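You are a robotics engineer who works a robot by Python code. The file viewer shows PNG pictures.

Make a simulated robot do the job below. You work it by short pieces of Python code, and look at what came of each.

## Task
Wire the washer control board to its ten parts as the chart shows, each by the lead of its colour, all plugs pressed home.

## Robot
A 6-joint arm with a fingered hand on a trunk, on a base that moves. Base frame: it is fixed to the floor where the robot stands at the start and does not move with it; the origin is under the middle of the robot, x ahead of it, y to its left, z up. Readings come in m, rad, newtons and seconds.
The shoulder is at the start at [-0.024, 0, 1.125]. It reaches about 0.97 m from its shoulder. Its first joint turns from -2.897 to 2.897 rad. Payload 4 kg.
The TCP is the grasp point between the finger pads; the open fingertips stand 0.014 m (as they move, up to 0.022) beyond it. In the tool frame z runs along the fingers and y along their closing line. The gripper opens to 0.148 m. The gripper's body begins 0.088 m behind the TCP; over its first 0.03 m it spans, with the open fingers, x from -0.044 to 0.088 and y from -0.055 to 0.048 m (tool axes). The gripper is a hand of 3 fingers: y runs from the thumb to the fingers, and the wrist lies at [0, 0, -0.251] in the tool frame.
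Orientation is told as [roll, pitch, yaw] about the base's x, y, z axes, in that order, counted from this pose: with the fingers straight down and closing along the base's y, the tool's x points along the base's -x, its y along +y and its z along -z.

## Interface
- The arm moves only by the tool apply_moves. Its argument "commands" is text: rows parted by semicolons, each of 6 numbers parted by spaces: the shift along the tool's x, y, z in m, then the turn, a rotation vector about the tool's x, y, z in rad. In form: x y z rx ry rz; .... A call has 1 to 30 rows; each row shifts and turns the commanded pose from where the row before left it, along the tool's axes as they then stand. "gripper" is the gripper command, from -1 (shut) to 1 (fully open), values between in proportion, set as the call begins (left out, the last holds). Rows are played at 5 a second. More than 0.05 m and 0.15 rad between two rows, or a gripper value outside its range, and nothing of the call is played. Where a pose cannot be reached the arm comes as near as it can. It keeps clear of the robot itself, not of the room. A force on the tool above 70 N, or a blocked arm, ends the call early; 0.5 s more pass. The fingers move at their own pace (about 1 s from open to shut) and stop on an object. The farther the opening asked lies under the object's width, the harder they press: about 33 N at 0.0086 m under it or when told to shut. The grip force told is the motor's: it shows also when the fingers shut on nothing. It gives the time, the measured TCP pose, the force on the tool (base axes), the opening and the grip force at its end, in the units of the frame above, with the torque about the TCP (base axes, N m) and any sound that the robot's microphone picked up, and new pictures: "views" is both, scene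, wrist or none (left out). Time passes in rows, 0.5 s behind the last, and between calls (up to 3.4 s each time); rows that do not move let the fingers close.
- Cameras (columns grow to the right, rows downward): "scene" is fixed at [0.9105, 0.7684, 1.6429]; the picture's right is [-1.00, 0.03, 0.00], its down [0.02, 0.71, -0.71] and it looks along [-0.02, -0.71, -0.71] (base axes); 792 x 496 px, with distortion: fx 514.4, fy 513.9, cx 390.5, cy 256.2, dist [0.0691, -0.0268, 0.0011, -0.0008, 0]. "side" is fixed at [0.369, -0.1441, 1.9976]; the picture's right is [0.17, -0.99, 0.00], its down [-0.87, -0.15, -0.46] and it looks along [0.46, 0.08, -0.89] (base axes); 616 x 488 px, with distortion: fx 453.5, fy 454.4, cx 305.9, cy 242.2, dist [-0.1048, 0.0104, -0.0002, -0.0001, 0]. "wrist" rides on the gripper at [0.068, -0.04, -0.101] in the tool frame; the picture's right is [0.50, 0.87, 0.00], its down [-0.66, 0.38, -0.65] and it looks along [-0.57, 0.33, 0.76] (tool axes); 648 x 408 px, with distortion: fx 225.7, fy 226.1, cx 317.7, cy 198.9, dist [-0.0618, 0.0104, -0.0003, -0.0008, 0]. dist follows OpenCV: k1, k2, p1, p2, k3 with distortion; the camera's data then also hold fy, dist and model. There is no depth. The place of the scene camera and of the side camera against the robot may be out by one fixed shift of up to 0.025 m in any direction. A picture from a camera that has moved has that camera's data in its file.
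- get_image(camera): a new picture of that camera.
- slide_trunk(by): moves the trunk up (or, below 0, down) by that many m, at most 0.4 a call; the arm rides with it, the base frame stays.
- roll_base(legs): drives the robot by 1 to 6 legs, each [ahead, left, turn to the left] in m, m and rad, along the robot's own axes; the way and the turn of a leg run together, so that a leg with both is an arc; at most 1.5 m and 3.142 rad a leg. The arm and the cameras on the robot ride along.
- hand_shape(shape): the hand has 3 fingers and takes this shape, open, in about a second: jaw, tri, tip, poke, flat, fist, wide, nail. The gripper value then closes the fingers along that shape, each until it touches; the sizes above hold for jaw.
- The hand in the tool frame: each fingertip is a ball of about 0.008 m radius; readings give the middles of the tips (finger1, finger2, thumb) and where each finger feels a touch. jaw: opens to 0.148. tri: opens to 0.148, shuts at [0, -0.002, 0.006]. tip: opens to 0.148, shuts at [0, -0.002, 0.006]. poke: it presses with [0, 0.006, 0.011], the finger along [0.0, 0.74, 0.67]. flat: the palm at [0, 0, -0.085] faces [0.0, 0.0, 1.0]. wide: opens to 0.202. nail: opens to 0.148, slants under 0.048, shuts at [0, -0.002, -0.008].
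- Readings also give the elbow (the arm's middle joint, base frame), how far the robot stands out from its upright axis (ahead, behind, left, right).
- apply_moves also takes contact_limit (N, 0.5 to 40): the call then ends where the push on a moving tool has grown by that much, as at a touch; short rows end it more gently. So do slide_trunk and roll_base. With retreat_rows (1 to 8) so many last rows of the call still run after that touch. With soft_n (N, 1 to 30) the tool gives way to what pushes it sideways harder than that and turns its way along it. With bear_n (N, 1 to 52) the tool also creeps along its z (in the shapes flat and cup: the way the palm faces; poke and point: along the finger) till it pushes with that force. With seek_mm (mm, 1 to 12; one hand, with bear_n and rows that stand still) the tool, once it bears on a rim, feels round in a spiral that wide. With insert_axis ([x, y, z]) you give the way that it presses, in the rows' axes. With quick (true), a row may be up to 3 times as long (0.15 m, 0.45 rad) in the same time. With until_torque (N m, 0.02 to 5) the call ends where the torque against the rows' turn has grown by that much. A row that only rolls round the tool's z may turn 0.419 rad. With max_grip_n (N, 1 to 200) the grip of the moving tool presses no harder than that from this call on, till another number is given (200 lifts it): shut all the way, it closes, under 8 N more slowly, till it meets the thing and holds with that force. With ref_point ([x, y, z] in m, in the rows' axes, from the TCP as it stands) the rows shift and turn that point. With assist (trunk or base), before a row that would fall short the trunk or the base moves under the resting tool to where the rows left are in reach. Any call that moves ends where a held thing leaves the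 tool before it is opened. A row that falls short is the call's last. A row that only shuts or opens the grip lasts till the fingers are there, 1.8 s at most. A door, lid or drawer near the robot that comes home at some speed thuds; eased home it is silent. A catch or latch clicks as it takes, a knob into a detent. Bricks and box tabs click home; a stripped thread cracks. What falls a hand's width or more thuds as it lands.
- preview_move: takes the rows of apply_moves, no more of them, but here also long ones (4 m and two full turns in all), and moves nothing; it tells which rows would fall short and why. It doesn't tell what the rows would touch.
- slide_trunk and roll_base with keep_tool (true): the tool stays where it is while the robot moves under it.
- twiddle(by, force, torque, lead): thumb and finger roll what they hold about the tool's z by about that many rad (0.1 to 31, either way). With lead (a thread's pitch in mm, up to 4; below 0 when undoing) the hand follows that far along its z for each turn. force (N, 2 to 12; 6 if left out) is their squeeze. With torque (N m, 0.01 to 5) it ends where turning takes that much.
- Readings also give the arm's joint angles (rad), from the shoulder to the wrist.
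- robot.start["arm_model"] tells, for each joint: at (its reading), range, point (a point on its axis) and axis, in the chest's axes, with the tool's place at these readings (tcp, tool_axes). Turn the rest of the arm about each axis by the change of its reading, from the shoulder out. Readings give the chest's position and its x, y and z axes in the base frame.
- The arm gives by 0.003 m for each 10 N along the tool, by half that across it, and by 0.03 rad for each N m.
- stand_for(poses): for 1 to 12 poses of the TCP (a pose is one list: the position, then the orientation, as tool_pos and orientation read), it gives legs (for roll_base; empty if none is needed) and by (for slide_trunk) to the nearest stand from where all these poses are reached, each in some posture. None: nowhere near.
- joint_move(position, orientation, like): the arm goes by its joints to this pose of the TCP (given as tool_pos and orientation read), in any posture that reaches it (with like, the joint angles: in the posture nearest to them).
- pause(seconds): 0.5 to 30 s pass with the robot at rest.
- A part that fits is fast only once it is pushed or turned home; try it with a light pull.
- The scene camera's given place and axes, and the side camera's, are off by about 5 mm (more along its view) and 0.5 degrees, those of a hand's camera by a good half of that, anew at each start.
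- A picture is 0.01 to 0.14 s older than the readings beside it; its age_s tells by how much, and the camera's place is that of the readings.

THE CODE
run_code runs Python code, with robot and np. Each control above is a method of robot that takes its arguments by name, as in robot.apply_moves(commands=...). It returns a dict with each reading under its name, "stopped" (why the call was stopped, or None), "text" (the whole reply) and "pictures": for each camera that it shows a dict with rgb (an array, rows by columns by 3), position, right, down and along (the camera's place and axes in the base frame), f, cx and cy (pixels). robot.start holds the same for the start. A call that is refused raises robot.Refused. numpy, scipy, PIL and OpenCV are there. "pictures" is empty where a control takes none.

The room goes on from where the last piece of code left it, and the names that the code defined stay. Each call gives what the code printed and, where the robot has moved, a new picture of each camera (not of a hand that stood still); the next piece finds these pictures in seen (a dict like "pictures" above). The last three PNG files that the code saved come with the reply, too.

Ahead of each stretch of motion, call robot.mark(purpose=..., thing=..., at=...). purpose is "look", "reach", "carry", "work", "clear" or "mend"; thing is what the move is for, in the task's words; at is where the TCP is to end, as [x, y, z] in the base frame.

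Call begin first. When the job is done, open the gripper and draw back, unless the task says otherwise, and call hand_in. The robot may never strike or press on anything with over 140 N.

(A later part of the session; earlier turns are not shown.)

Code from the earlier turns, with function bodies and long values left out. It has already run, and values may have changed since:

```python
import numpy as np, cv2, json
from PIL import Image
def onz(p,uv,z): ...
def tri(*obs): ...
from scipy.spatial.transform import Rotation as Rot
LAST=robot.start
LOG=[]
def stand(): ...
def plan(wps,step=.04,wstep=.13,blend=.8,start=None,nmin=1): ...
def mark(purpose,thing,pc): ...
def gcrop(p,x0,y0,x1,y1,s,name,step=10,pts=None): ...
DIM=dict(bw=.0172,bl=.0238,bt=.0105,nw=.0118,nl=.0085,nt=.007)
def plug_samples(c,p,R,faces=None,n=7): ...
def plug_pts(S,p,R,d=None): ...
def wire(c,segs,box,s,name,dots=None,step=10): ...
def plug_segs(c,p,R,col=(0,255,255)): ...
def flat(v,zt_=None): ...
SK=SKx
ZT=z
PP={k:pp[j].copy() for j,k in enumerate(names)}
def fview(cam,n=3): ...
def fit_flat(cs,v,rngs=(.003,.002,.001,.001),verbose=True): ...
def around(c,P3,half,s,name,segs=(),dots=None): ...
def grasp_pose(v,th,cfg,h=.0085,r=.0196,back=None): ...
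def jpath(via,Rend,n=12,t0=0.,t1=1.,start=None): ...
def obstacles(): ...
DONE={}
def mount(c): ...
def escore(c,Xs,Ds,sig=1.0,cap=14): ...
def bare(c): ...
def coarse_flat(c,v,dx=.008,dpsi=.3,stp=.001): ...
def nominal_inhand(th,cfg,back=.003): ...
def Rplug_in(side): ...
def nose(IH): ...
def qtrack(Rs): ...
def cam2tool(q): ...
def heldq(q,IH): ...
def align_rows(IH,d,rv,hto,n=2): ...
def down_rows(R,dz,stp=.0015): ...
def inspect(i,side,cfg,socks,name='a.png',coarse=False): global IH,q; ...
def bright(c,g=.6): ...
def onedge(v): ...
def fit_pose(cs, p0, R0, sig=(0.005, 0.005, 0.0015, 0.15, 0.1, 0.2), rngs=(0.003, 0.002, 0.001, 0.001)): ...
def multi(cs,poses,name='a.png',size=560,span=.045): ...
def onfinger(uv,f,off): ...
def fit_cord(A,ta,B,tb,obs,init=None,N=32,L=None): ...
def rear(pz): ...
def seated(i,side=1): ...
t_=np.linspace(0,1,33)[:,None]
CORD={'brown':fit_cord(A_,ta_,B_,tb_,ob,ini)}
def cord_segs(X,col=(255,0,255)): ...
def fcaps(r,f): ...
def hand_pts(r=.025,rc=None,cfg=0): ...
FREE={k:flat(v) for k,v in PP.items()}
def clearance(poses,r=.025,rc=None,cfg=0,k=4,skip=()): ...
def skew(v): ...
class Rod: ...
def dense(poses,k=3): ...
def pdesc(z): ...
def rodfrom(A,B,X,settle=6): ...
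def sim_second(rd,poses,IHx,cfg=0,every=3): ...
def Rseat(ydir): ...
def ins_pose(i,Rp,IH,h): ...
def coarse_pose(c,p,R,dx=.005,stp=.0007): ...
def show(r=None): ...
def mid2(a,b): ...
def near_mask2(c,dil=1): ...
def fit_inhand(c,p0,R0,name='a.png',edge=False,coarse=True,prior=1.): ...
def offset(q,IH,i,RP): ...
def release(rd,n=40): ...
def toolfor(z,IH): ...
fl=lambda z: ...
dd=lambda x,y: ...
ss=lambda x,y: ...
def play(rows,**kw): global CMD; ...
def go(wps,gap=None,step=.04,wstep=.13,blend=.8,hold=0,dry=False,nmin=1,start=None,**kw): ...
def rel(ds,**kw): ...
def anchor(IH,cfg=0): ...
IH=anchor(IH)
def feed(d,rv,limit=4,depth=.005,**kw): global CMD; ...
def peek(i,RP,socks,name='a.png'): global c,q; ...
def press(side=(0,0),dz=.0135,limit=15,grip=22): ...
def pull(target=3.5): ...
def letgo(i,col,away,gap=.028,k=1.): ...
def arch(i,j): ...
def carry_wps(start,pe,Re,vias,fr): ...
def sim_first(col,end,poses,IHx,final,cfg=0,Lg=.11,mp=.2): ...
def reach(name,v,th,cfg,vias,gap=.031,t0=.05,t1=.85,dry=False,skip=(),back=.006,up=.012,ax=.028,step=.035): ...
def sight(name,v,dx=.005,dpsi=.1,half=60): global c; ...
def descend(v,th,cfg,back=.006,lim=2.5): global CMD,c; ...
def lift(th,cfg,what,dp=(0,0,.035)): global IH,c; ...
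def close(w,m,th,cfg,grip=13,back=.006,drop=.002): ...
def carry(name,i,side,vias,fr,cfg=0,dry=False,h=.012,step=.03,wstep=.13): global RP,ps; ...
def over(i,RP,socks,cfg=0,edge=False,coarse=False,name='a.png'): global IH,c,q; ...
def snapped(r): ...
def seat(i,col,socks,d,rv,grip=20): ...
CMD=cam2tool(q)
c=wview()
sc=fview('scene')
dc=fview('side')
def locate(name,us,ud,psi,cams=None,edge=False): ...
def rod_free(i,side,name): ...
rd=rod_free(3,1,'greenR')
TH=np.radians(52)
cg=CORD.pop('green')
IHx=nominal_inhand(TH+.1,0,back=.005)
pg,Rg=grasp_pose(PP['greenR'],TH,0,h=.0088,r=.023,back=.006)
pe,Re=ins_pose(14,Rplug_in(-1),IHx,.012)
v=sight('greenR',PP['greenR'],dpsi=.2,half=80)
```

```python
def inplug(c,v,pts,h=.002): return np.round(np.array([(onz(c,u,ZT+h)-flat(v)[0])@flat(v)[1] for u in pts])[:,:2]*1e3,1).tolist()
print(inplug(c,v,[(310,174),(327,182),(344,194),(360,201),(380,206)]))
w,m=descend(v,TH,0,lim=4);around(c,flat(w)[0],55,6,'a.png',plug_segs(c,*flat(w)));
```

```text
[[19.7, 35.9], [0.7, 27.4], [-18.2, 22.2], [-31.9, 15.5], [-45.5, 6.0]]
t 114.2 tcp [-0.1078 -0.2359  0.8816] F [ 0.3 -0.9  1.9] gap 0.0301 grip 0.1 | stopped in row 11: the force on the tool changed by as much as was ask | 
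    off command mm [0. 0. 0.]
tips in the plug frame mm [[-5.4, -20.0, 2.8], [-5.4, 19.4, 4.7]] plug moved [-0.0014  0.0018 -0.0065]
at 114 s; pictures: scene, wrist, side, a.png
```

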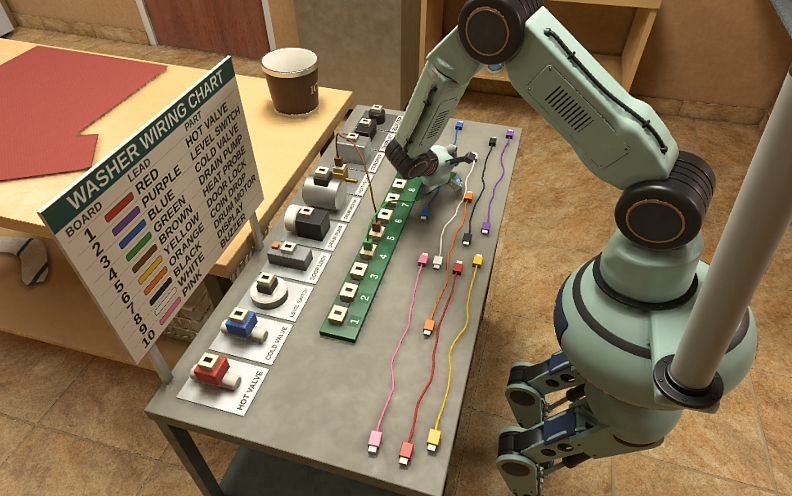

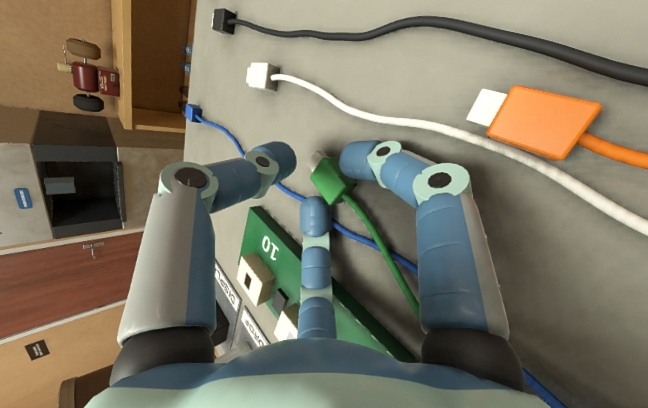

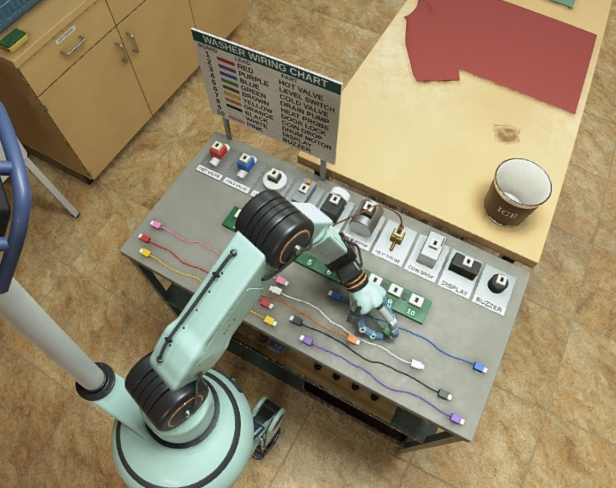

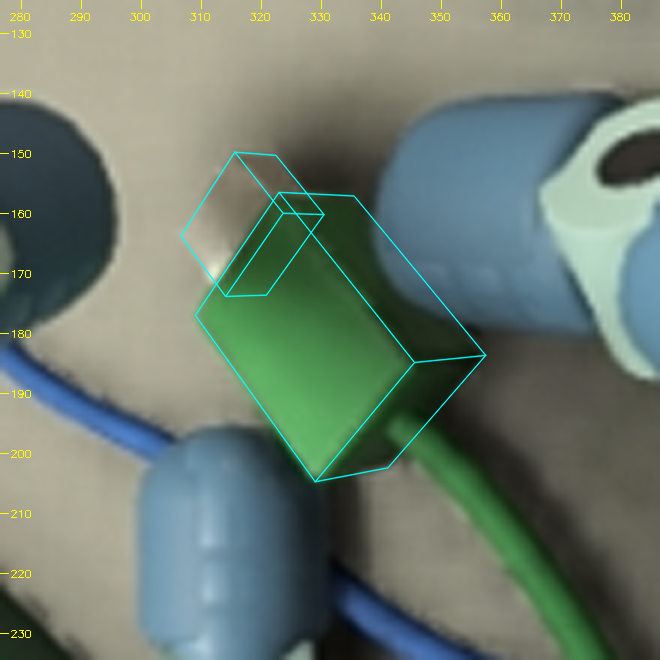

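```python
r=close(w,m,TH,0,grip=8,drop=.003);lift(TH,0,'green plug to the drain pump')
```

```text
t 116.1 tcp [-0.1072 -0.2368  0.8802] F [0.8 0.3 2.8] gap 0.0062 grip 8.5 |  | 
    tips [[0.0153, 0.0084, 0.0057], [-0.0148, 0.0059, 0.0047], [-0.0002, -0.0044, 0.0049]] touch [[0.0093, 0.0078, 0.0059], [-0.0088, 0.0063, 0.0051], [0.0001, 0.0009, 0.0089]]
    off command mm [ 0.3 -1.3  1.6]
5 rows margin 0.65 reach 0.482 jump 0.03
t 117.3 tcp [-0.1069 -0.2359  0.9151] F [-0.1  0.1 -0.1] gap 0.0062 grip 7.9 |  | 
    tips [[0.015, 0.0076, 0.005], [-0.0135, 0.0055, 0.0065], [-0.0006, -0.0008, 0.0031]] touch [[0.0098, 0.0059, 0.005], [-0.0084, 0.0061, 0.0048], [-0.0005, 0.0037, 0.0081]]
    off command mm [ 0.6 -0.3  1.5]
anchor shift mm 0.7
in hand dx mm [ 0.3  1.1 -3.8] rot [ 0.012  0.082 -0.031] n 68 rms 0.52 | theta 56.6 tips along plug mm [-4.5  5.9 -3.   6.4 -2.  13.7]
at 117 s; pictures: scene, wrist, side, a.png
```

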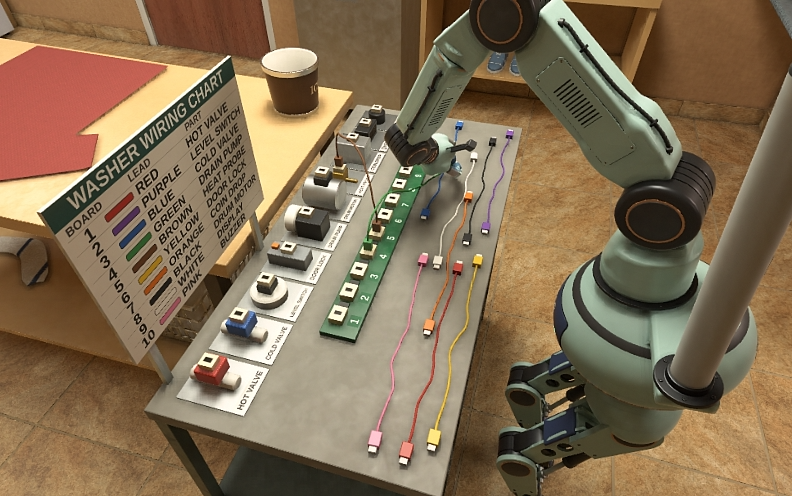

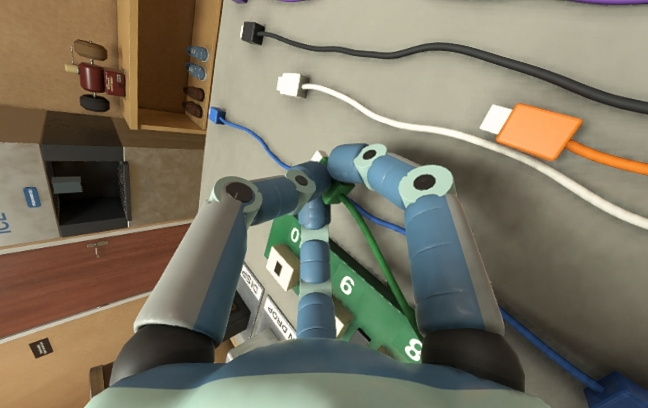

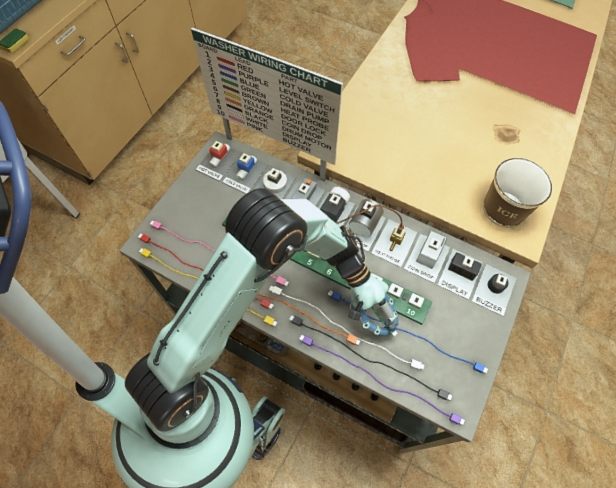

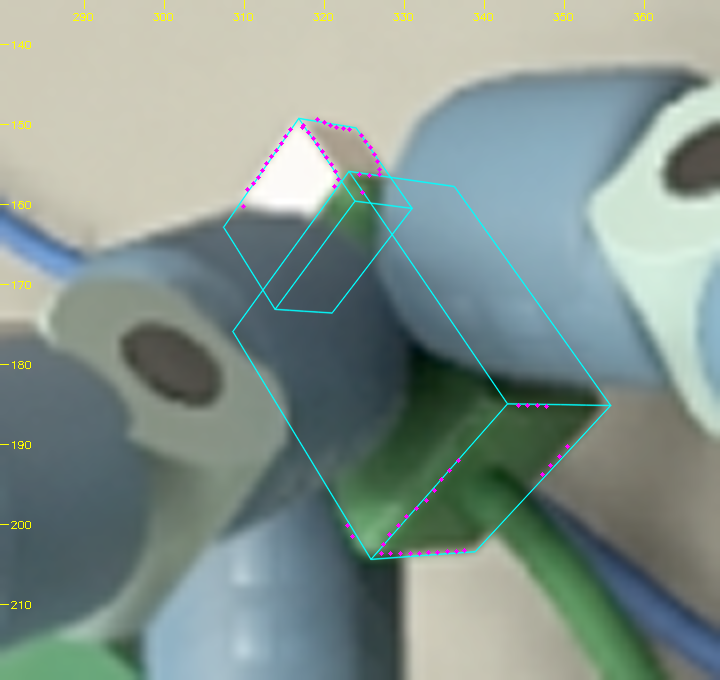

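```python
import inspect
names=[k for k,v in globals().items() if callable(v) and getattr(v,'__module__',None) in (None,'__main__',__name__) and hasattr(v,'__code__')]
print(DIM, DONE, list(FREE), list(CORD), stand(), CMD, IH)
```

```text
{'bw': np.float64(0.01727831717334566), 'bl': np.float64(0.023187575554289252), 'bt': np.float64(0.011922179068912986), 'nw': np.float64(0.011867297469109025), 'nl': np.float64(0.009364247126753432), 'nt': np.float64(0.006477754556230931)} {4: 'brown', 16: 'brown', 3: 'green'} ['pinkL', 'redL', 'yellowL', 'orangeL', 'pinkR', 'redR', 'yellowR', 'whiteL', 'blueL', 'blackL', 'purpleL', 'orangeR', 'whiteR', 'greenR', 'blueR', 'blackR', 'purpleR'] ['brown', 'green'] [-0.4733  0.0888  0.0033] (array([-0.1075, -0.2356,  0.9136]), array([[-0.9487,  0.1958, -0.2483],
       [ 0.3162,  0.585 , -0.7469],
       [-0.001 , -0.787 , -0.6169]])) (array([-0.0006,  0.0096,  0.0123]), array([[ 0.0307, -0.9994,  0.013 ],
       [-0.549 , -0.0277, -0.8353],
       [ 0.8352,  0.0186, -0.5496]]))
at 117 s; pictures: none, as the robot has not moved
```

```python
for nm in ['scene','side','wrist']:
    im=robot.get_image(camera=nm)
    p=im['pictures'][nm] if 'pictures' in im else im
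    Image.fromarray(p['rgb']).resize((p['rgb'].shape[1]*2,p['rgb'].shape[0]*2),Image.LANCZOS).save(nm+'.png')
show()
```

```text
t 117.3 tcp [-0.1069 -0.2359  0.9151] F [-0.1  0.1 -0.1] gap 0.0062 grip 7.9 |  | 
    tips [[0.015, 0.0076, 0.005], [-0.0135, 0.0055, 0.0065], [-0.0006, -0.0008, 0.0031]] touch [[0.0098, 0.0059, 0.005], [-0.0084, 0.0061, 0.0048], [-0.0005, 0.0037, 0.0081]]
at 117 s; pictures: scene.png, side.png, wrist.png
```

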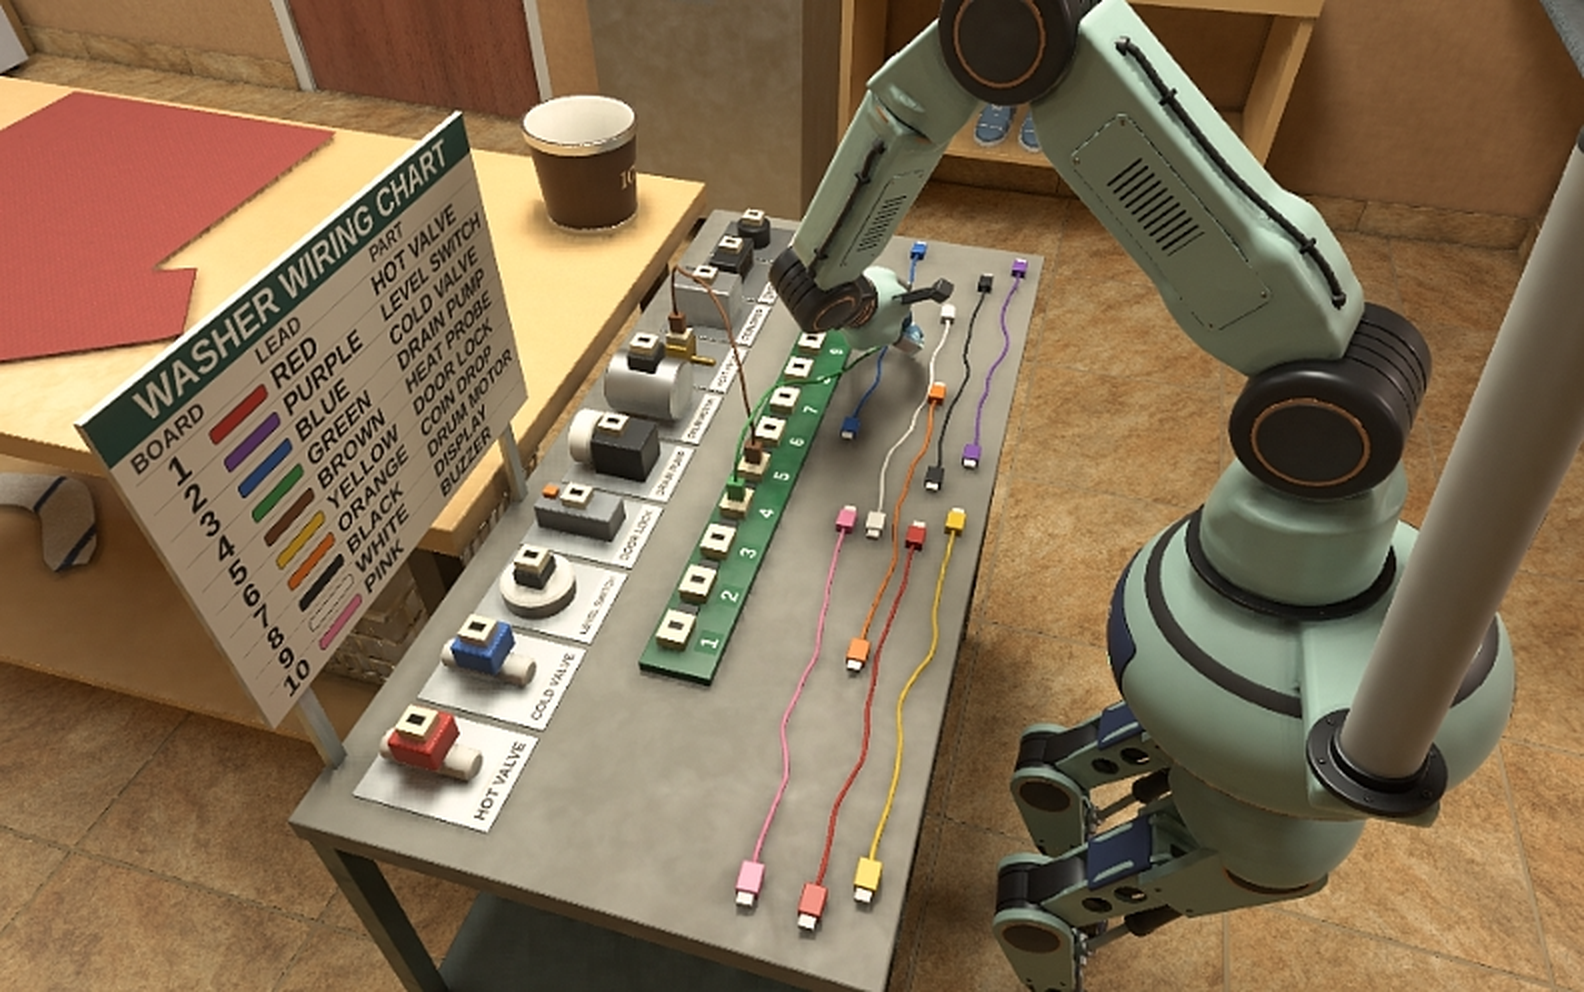

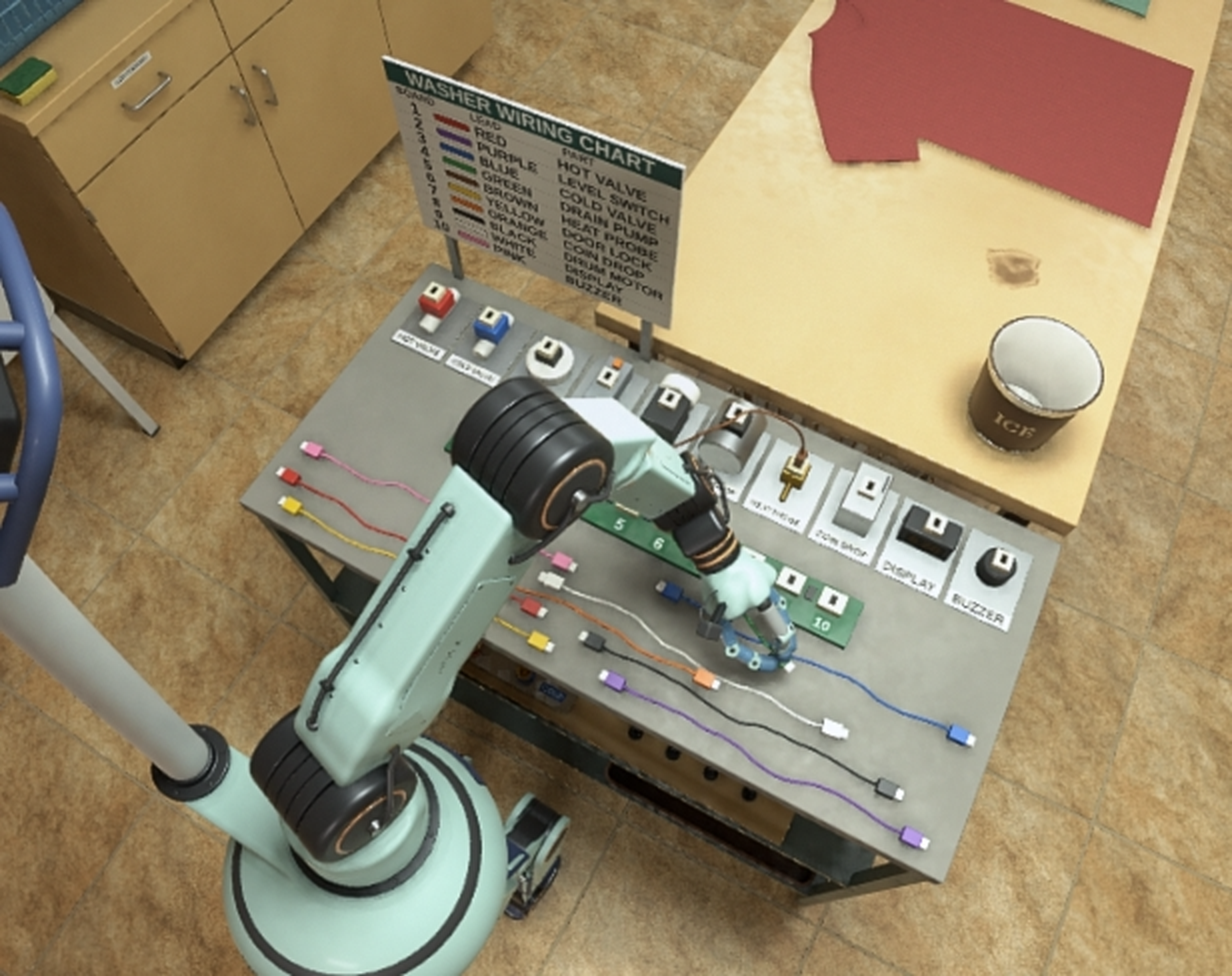

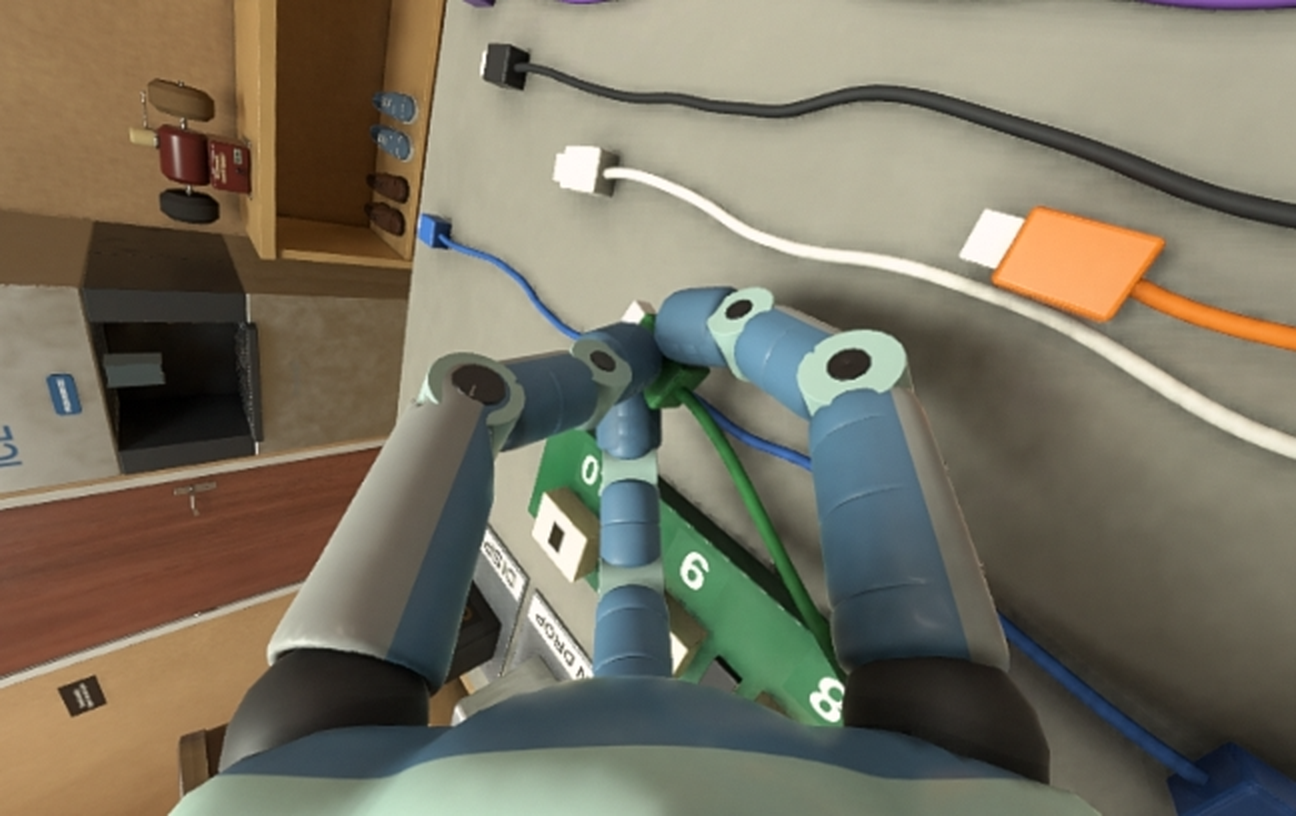

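```python
FREE.pop('greenR',None);CORD.pop('green',None)
RP=Rplug_in(-1);pe,Re=ins_pose(14,RP,IH,.012)
for vias in ([(-.11,-.06,.13),(-.06,.13,.17),(.06,.17,.16),(.135,.115,.115)],[(-.11,-.08,.13),(-.08,.10,.17),(.04,.16,.16),(.13,.11,.115)]):
    wps=carry_wps(CMD,pe,Re,vias,[.3,.8,1,1]);wps[-2]=(pe+[0,.012,.009],Re)
    ps=go(wps,dry=True,step=.03,wstep=.13)
    print(clearance(ps,r=.0155,rc=.001,k=6))
    print([clearance([p],r=.0155,rc=.001,k=1)[0][0][0] for p in ps])
    r2=sim_second(rd,ps,IH,0)
    print(np.round(r2.curve()[::3]-[0,0,ZT],3).tolist())
print(pe,np.round(CORD['brown'][::3]-[0,0,ZT],3).tolist())
print(SK[10:]-[0,0,ZT])
```

```text
25 rows margin 0.51 reach 0.677 jump 0.14
[((-8.7, 23, 42), 'cord brown'), ((9.6, 24, 32), 'sock15'), ((18.6, 24, 30), 'part15'), ((22.9, 24, 24), 'sock14'), ((30.9, 24, 24), 'part14'), ((31.1, 22, 20), 'chart')]
[40.7, 52.4, 63.3, 76.0, 80.0, 85.4, 76.5, 66.9, 64.8, 70.4, 79.2, 93.2, 104.3, 102.7, 93.7, 88.4, 91.3, 90.4, 69.0, 45.4, 25.9, 11.0, -3.2, -8.7, -1.7]
hand-cord mm [13  3 -4  2 12 24 33 35 35 36 39 35 35 35 35 34] twist 2.33
[[0.0, 0.09, 0.048], [0.001, 0.098, 0.095], [0.008, 0.112, 0.14], [0.027, 0.121, 0.183], [0.061, 0.114, 0.215], [0.103, 0.093, 0.221], [0.135, 0.068, 0.197], [0.151, 0.054, 0.155], [0.153, 0.05, 0.107]]
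24 rows margin 0.51 reach 0.677 jump 0.16
[((-8.7, 22, 42), 'cord brown'), ((9.6, 23, 32), 'sock15'), ((18.6, 23, 30), 'part15'), ((22.9, 23, 24), 'sock14'), ((30.9, 23, 24), 'part14'), ((33.8, 21, 20), 'chart')]
[41.4, 54.6, 66.4, 80.6, 86.4, 89.1, 78.1, 70.1, 71.5, 79.0, 90.4, 105.8, 100.6, 85.9, 77.6, 79.3, 80.1, 68.9, 43.9, 22.4, 7.5, -5.5, -8.7, -1.7]
hand-cord mm [13  4  0  7 18 31 35 35 35 36 39 36 36 35 35 34] twist 2.33
[[0.0, 0.09, 0.048], [0.001, 0.098, 0.095], [0.008, 0.112, 0.14], [0.027, 0.121, 0.183], [0.061, 0.114, 0.215], [0.103, 0.093, 0.221], [0.135, 0.068, 0.197], [0.151, 0.054, 0.155], [0.153, 0.05, 0.107]]
[0.1528 0.0352 0.9603] [[0.0, 0.03, 0.048], [0.005, 0.025, 0.095], [0.02, 0.009, 0.137], [0.045, -0.018, 0.168], [0.075, -0.053, 0.182], [0.105, -0.089, 0.177], [0.131, -0.121, 0.154], [0.148, -0.143, 0.115], [0.153, -0.15, 0.068]]
[[ 0.1534  0.45    0.0655]
 [ 0.1534  0.35    0.0657]
 [ 0.1534  0.25    0.0558]
 [ 0.1534  0.15    0.047 ]
 [ 0.1534  0.05    0.0626]
 [ 0.1534 -0.05    0.101 ]
 [ 0.1534 -0.15    0.0451]
 [ 0.1534 -0.25    0.071 ]
 [ 0.1534 -0.35    0.0567]
 [ 0.1534 -0.45    0.0447]]
at 117 s; pictures: none, as the robot has not moved
```

```python
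wps=carry_wps(CMD,pe,Re,[(-.11,-.08,.13),(-.08,.10,.17),(.04,.16,.16),(.13,.11,.115)],[.3,.8,1,1]);wps[-2]=(pe+[0,.014,.006],Re)
mark('carry','green plug to drain pump',pe);r=go(wps,step=.03,wstep=.13,hold=3)
d,rv=over(14,RP,[13,14,15])
```

```text
27 rows margin 0.51 reach 0.677 jump 0.16
t 122.8 tcp [0.1524 0.0345 0.9606] F [ 0.1 -0.2 -0.4] gap 0.0056 grip 8.1 |  | 
    tips [[0.015, 0.0076, 0.005], [-0.0139, 0.0053, 0.0053], [0.0002, 0.0, 0.003]] touch [[0.0086, 0.006, 0.0052], [-0.0086, 0.0059, 0.0054], [0.0003, 0.0052, 0.0063]]
    off command mm [-0.4 -0.7  0.3]
anchor shift mm 0.9
in hand dx mm [ 0.3  0.3 -0.5] rot [0.009 0.083 0.014] n 73 rms 0.52 | theta 61.4 tips along plug mm [-4.8  5.2 -3.9  6.4 -3.2 12.5]
cam fit mm [-0.4432 -0.3403 -1.5183] rot [ 0.0008  0.0023 -0.0021] n 91 rms 0.89
nose - slot mm [-0.3 -0.7 11.1] plug rot [ 0.08  -0.012 -0.014]
at 123 s; pictures: scene, wrist, side, a.png
```

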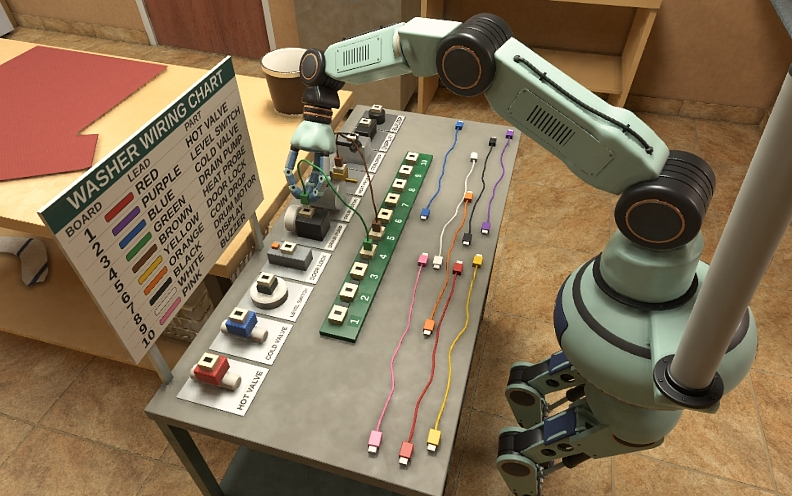

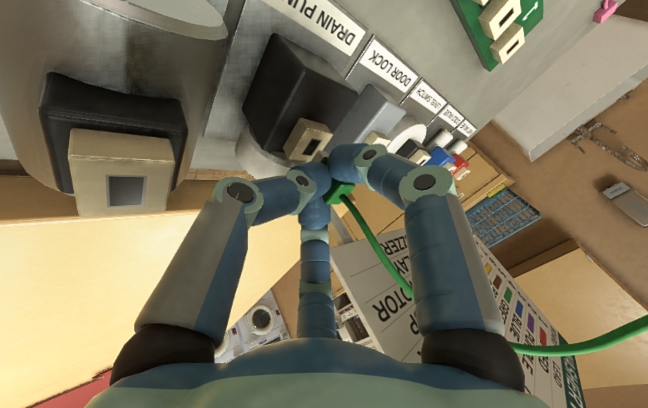

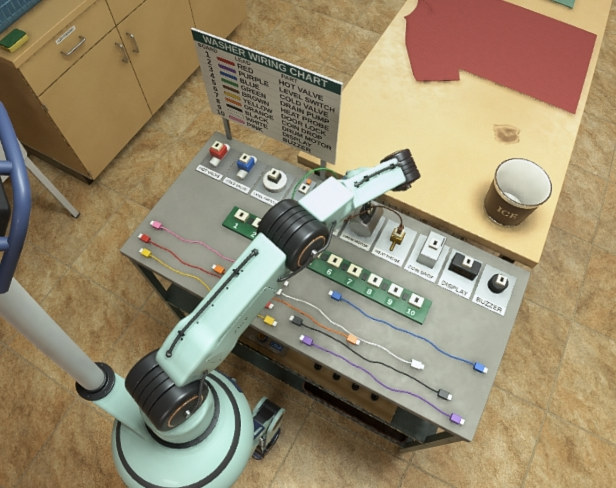

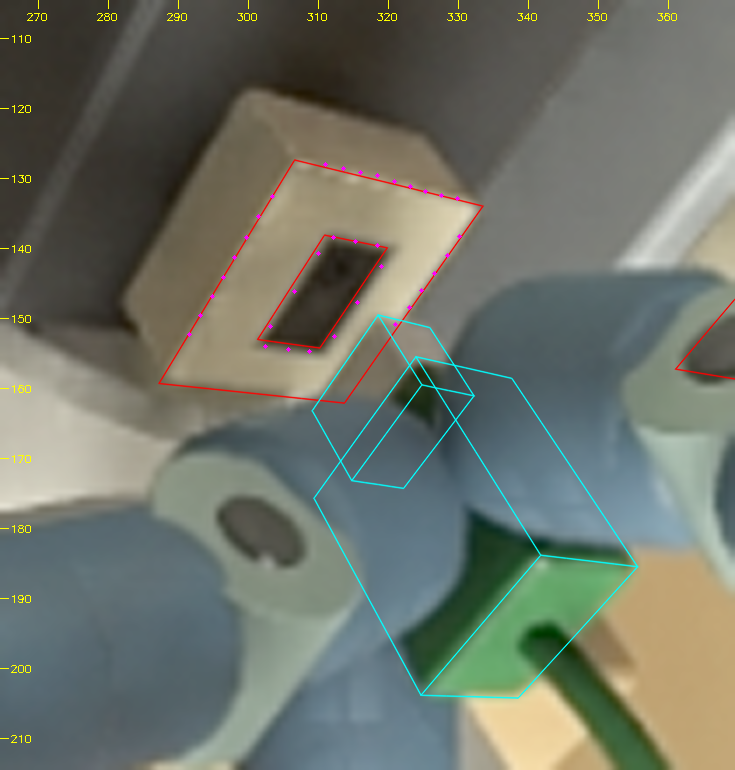

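```python
for f in (1,.5,0):
    Rp=Rot.from_rotvec(rv*(1-f)).as_matrix()@RP
    print(f,clearance([ins_pose(14,Rp,IH,-DIM['nl'])],r=.0155,rc=.001,k=4),clearance([ins_pose(14,Rp,IH,-DIM['nl']-.003)],r=.0155,rc=.001,k=3))
H,rad=hand_pts(.0155,.001,0);p,R=ins_pose(14,RP,IH,-DIM['nl']);X=H@R.T+p
for j in (28,29,30,31,32,33,34,35,36,37,38,39,40,41,42,43,44): print(j,np.round(X[j]-[0,0,ZT],3),rad[j])
print(obstacles()['part15'],obstacles()['sock15'])
```

```text
1 [((2.4, 0, 24), 'sock14'), ((3.1, 0, 31), 'part15'), ((3.7, 0, 33), 'sock15'), ((9.6, 0, 42), 'cord brown')] [((-0.6, 0, 24), 'sock14'), ((0.2, 0, 31), 'part15'), ((3.0, 0, 33), 'sock15')]
0.5 [((0.5, 0, 31), 'part15'), ((1.0, 0, 33), 'sock15'), ((2.0, 0, 24), 'sock14'), ((9.8, 0, 24), 'part14')] [((-2.5, 0, 31), 'part15'), ((-0.9, 0, 24), 'sock14'), ((0.1, 0, 34), 'sock15')]
0 [((-2.0, 0, 31), 'part15'), ((-1.1, 0, 34), 'sock15'), ((1.6, 0, 24), 'sock14'), ((9.1, 0, 24), 'part14')] [((-5.0, 0, 31), 'part15'), ((-3.9, 0, 34), 'sock15'), ((-1.2, 0, 24), 'sock14')]
28 [0.154 0.015 0.081] 0.009
29 [0.154 0.007 0.084] 0.009
30 [ 0.154 -0.001  0.088] 0.009
31 [ 0.154 -0.01   0.091] 0.009
32 [ 0.154 -0.018  0.094] 0.0105
33 [ 0.154 -0.024  0.105] 0.0105
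34 [ 0.154 -0.03   0.117] 0.0105
35 [ 0.154 -0.037  0.128] 0.0105
36 [0.152 0.021 0.188] 0.015
37 [0.12  0.003 0.178] 0.015
38 [ 0.121 -0.03   0.16 ] 0.015
39 [ 0.154 -0.046  0.151] 0.015
40 [ 0.187 -0.029  0.161] 0.015
41 [0.186 0.005 0.179] 0.015
42 [ 0.079 -0.056  0.153] 0.018
43 [ 0.102 -0.047  0.166] 0.01
44 [ 0.153 -0.024  0.19 ] 0.04
([np.float64(0.15337583552588568), np.float64(-0.05), np.float64(0.8992451834913874)], [0.04, 0.038, np.float64(0.039486766606651735)]) (array([ 0.1534, -0.05  ,  0.9527]), [0.014, 0.0125, 0.008])
at 123 s; pictures: none, as the robot has not moved
```

```python
ok=seat(14,'green',[13,14,15],d,rv);print(ok)
```

```text
t 125.1 tcp [0.1539 0.0373 0.9472] F [ 0.2 -0.   0.4] gap 0.0056 grip 8.1 | stopped in row 8: the force on the tool changed by as much as was aske | 
    tips [[0.015, 0.0076, 0.005], [-0.0139, 0.0062, 0.0048], [0.0002, 0.0, 0.003]] touch [[0.0093, 0.0058, 0.0046], [-0.0087, 0.0057, 0.005], [0.001, 0.0048, 0.0052]]
    off command mm [0. 0. 0.]
nose - slot mm [ 0.4  0.3 -1.3] plug rot [-0.004 -0.003 -0.002]
t 126.5 tcp [0.1551 0.037  0.9411] F [0.5 0.1 0.7] gap 0.0002 grip 19.9 | stopped in row 5: the held thing left the tool; the commanded pose is  | 
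    off command mm [0. 0. 0.]
nose - slot mm [ 1.   1.3 -8.9] plug rot [-0.003 -0.003  0.001]
NO SNAP
False
at 127 s; pictures: scene, wrist, side, a.png, b.png
```

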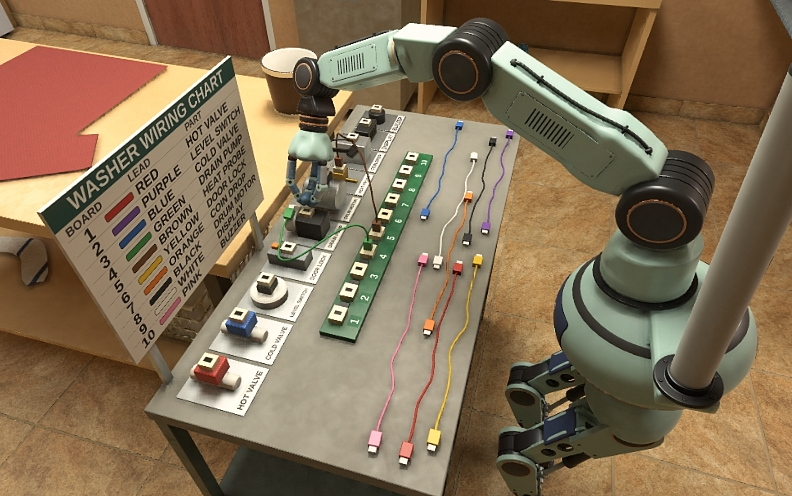

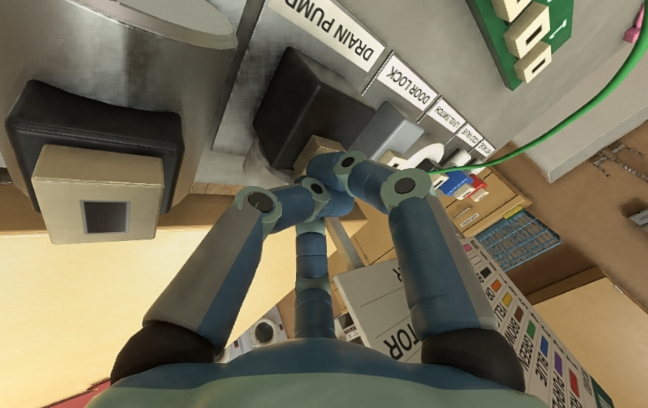

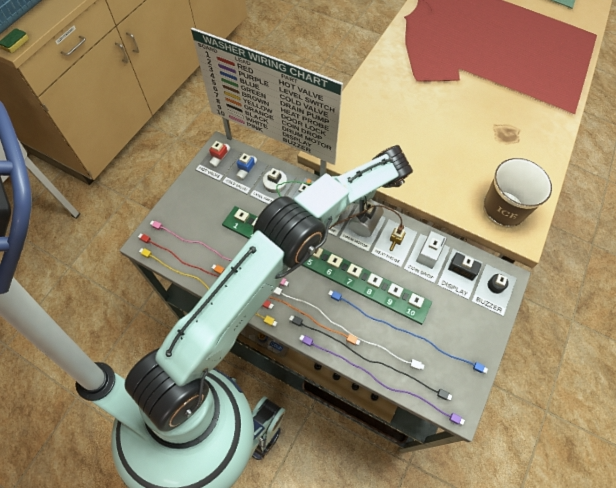

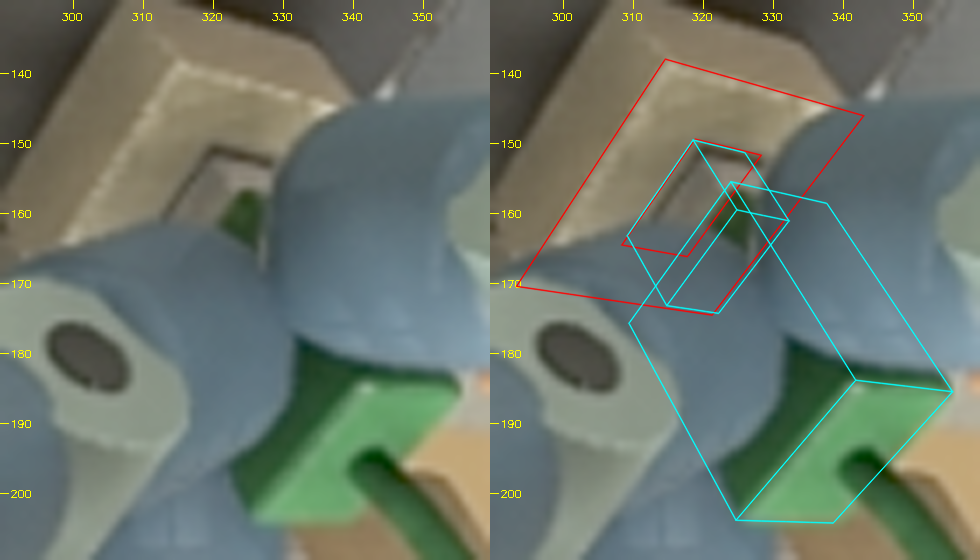

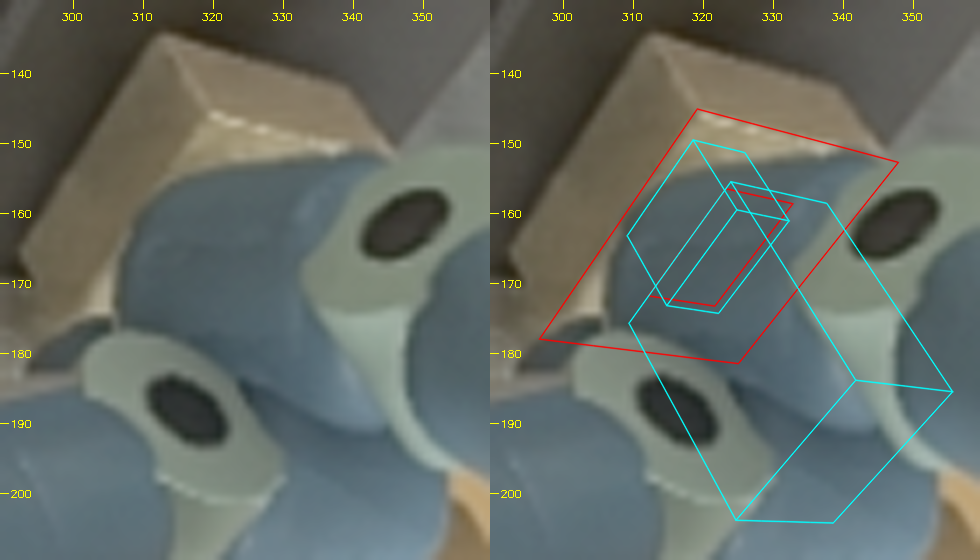

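```python
print(LAST['text'])
sc=fview('scene');dc=fview('side')
gcrop(sc,255,180,385,290,8,'a.png');gcrop(dc,250,150,350,230,9,'b.png')
print(set(l.get('shape') for l in LOG))
for l in LOG:
    if l.get('touch') is not None or l['grip_force']>1: print(l['time_s'],l['finger_gap'],l['grip_force'],np.round(np.array(l['fingertips'])*1e3,1).tolist(),None if l.get('touch') is None else [t is not None for t in l['touch']],np.round(l.get('mean force',l['wrist_force']),1),l.get('heard',''))
```

```text
time_s: 126.5
tool_pos: [1.0491, -0.1173, 0.9411]
orientation: [0.497, -0.014, -0.307]
wrist_force: [0.5, -0.1, 0.7]
moment: [-0.01, -0.02, 0.04]
finger_gap: 0.0002
grip_force: 19.9
shape: jaw
fingertips: [[0.0062, -0.0025, 0.0022], [-0.0048, -0.0036, 0.0002], [-0.0001, 0.0143, -0.0057]]
joint angles: [0.258, 0.932, 0.0, 0.956, 0.534, 1.306, -2.049]
elbow: [0.7383, -0.045, 1.2753]
joints allow a turn about the tool's z of: [5.061, -0.873]
trunk travel left (down, up): [-0.275, 0.042]
robot x, y, heading: [0.4715, 0.1355, -0.327]
stands out: [0.679, 0.278, 0.362, 0.26]
chest position: [0.4202, 0.151, 1.1298]
chest axes: [[0.9375, -0.322, -0.1322], [0.3248, 0.9458, 0.0], [0.1251, -0.0429, 0.9912]]
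stopped in row 5: the held thing left the tool; the commanded pose is now the measured one
{'jaw'}
14.2 0.0343 0.0 [[21.2, 11.7, 5.8], [-21.3, 11.3, 5.5], [0.3, -25.3, 6.9]] [True, True, False] [0.3 0.8 2.6] 
16.8 0.0097 14.4 [[14.3, 5.8, 5.3], [-13.5, 4.9, 5.4], [0.0, -1.1, 2.9]] [True, True, True] [ 0.2  0.  -0.2] 
19.0 0.0084 15.2 [[14.3, 5.8, 5.3], [-13.7, 5.9, 5.0], [0.0, -1.1, 2.9]] [True, True, True] [-0.1 -0.6  0. ] 
23.6 0.0088 15.3 [[14.3, 5.8, 5.3], [-13.7, 5.9, 5.0], [0.0, -1.1, 2.9]] [True, True, True] [ 0.3 -0.6 -0.1] 
26.3 0.0085 15.5 [[13.8, 7.6, 4.8], [-13.7, 5.9, 5.0], [0.0, -1.1, 2.9]] [True, True, True] [0.  0.4 0.3] 
28.8 0.0088 24.0 [[13.9, 7.2, 4.9], [-14.3, 5.8, 3.4], [0.3, 0.2, 2.4]] [True, True, True] [-0.3  1.1 12.7] snap
30.5 0.0087 24.2 [[13.9, 7.2, 4.9], [-14.3, 5.8, 3.4], [-0.7, 0.1, 2.8]] [True, True, True] [-0.5 -0.7  1. ] 
31.5 0.0082 24.1 [[13.9, 6.0, 5.7], [-14.3, 5.8, 3.4], [0.2, -2.0, 3.1]] [True, True, True] [-1.  -0.9 -4.6] 
42.5 0.0258 0.1 [[17.9, 9.8, 4.5], [-17.9, 9.0, 5.5], [-0.3, -19.9, 5.9]] [False, True, False] [-0.3  0.5  0.9] 
43.7 0.0039 14.3 [[13.5, 6.9, 7.3], [-11.9, 5.4, 6.1], [0.0, -7.3, 5.7]] [True, True, False] [-0.  -0.1  1.6] 
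45.2 0.0044 15.2 [[12.6, 4.8, 6.5], [-11.2, 1.7, 4.6], [0.0, -0.7, 1.7]] [True, True, True] [0.5 0.3 0.6] 
47.9 0.004 15.1 [[9.0, 1.7, 4.4], [-9.8, 0.3, 4.5], [0.5, 1.1, 1.1]] [True, True, False] [0.1 0.6 0.2] 
51.4 0.0002 5.8 [[5.4, 4.4, 7.0], [-8.4, 2.6, 7.0], [-0.6, -1.6, 5.4]] None [ 0.   0.3 -0.3] 
55.3 0.0256 0.0 [[18.2, 9.8, 6.2], [-17.2, 9.0, 5.3], [-0.4, -20.1, 5.7]] [False, True, False] [ 0.  -0.1  2.1] 
56.7 0.0111 10.1 [[11.9, 5.5, 5.7], [-11.7, 4.1, 5.3], [0.9, -9.8, 3.5]] [True, True, True] [ 0.5  0.6 -0.3] 
58.1 0.0107 10.0 [[11.9, 5.5, 5.7], [-11.7, 4.1, 5.3], [0.9, -9.8, 3.5]] [True, True, True] [ 0.3 -0.3 -0.4] 
61.8 0.0064 12.1 [[12.2, 4.9, 5.5], [-11.2, 5.0, 5.9], [-0.3, -5.7, 4.0]] [True, True, True] [-0.1  0.3  0.1] 
63.1 0.0064 12.3 [[12.2, 4.9, 5.5], [-12.7, 3.4, 5.3], [-0.3, -5.7, 4.0]] [True, True, True] [-0.7  0.1 -0.7] 
68.6 0.0054 11.6 [[10.9, 3.3, 6.1], [-12.7, 3.4, 5.3], [-0.6, -4.9, 2.8]] [True, True, True] [ 0.2 -0.3 -0.2] 
70.8 0.0055 11.8 [[10.9, 3.4, 6.5], [-12.2, 3.2, 6.5], [0.0, -3.9, 3.8]] [True, True, True] [-0.7 -0.7  1.8] 
73.2 0.0057 22.0 [[10.7, 3.5, 5.8], [-11.1, 1.7, 4.6], [0.2, -1.7, 1.7]] [True, True, True] [-2.5 -0.5  2.3] 
75.8 0.0058 23.8 [[11.4, 1.9, 5.0], [-11.1, 1.7, 4.6], [0.0, 0.6, 0.1]] [True, True, True] [-5.2  2.  20.4] snap
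78.1 0.0059 24.7 [[10.2, -1.8, 4.2], [-9.8, -1.0, 4.4], [0.0, 0.6, 0.1]] [True, True, False] [-2.2  0.1 -1.6] 
88.3 0.0097 0.0 [[17.4, 9.4, 5.4], [-16.1, 7.3, 6.2], [0.6, -6.6, 6.2]] [True, True, False] [-0.   0.4  1.2] 
89.9 0.005 12.9 [[15.2, 7.3, 5.0], [-13.0, 6.3, 5.2], [0.5, -0.2, 4.2]] [True, True, True] [ 0.4  0.1 -0.2] 
93.2 0.0047 13.7 [[15.2, 7.3, 5.0], [-13.0, 6.3, 5.2], [0.5, 1.2, 2.1]] [True, True, True] [-0.2 -0.  -0.4] 
95.3 0.0048 13.1 [[14.4, 7.9, 4.8], [-13.3, 6.9, 5.0], [0.5, 1.2, 2.1]] [True, True, True] [1.  0.5 1.6] 
97.8 0.0051 19.7 [[14.5, 3.1, 4.2], [-12.2, 3.6, 4.4], [0.6, 6.9, -0.9]] [True, True, True] [-1.4  6.7 15.1] snap
99.8 0.0013 0.0 [[12.6, 0.8, 5.0], [-15.1, 5.2, 4.9], [-0.2, 4.4, 2.1]] [False, True, False] [-0.   3.4 -0.4] 
103.0 0.0141 22.1 [[13.4, 2.9, 4.0], [-12.7, 3.1, 4.2], [0.1, -4.2, 0.7]] [True, True, True] [-0.4 -0.4  0.3] 
104.3 0.0141 22.1 [[13.8, 4.1, 4.1], [-12.7, 3.1, 4.2], [0.1, -4.2, 0.7]] [True, True, True] [-0.6 -2.  -5.3] 
116.1 0.0062 8.5 [[15.3, 8.4, 5.7], [-14.8, 5.9, 4.7], [-0.2, -4.4, 4.9]] [True, True, True] [0.9 0.  2.8] 
117.3 0.0062 7.9 [[15.0, 7.6, 5.0], [-13.5, 5.5, 6.5], [-0.6, -0.8, 3.1]] [True, True, True] [-0.1  0.1 -0.1] 
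122.8 0.0056 8.1 [[15.0, 7.6, 5.0], [-13.9, 5.3, 5.3], [0.2, 0.0, 3.0]] [True, True, True] [ 0.  -0.2 -0.4] 
125.1 0.0056 8.1 [[15.0, 7.6, 5.0], [-13.9, 6.2, 4.8], [0.2, 0.0, 3.0]] [True, True, True] [ 0.2 -0.1  0.4] 
126.5 0.0002 19.9 [[6.2, -2.5, 2.2], [-4.8, -3.6, 0.2], [-0.1, 14.3, -5.7]] None [ 0.5 -0.1  0.7]
at 127 s; pictures: a.png, b.png
```

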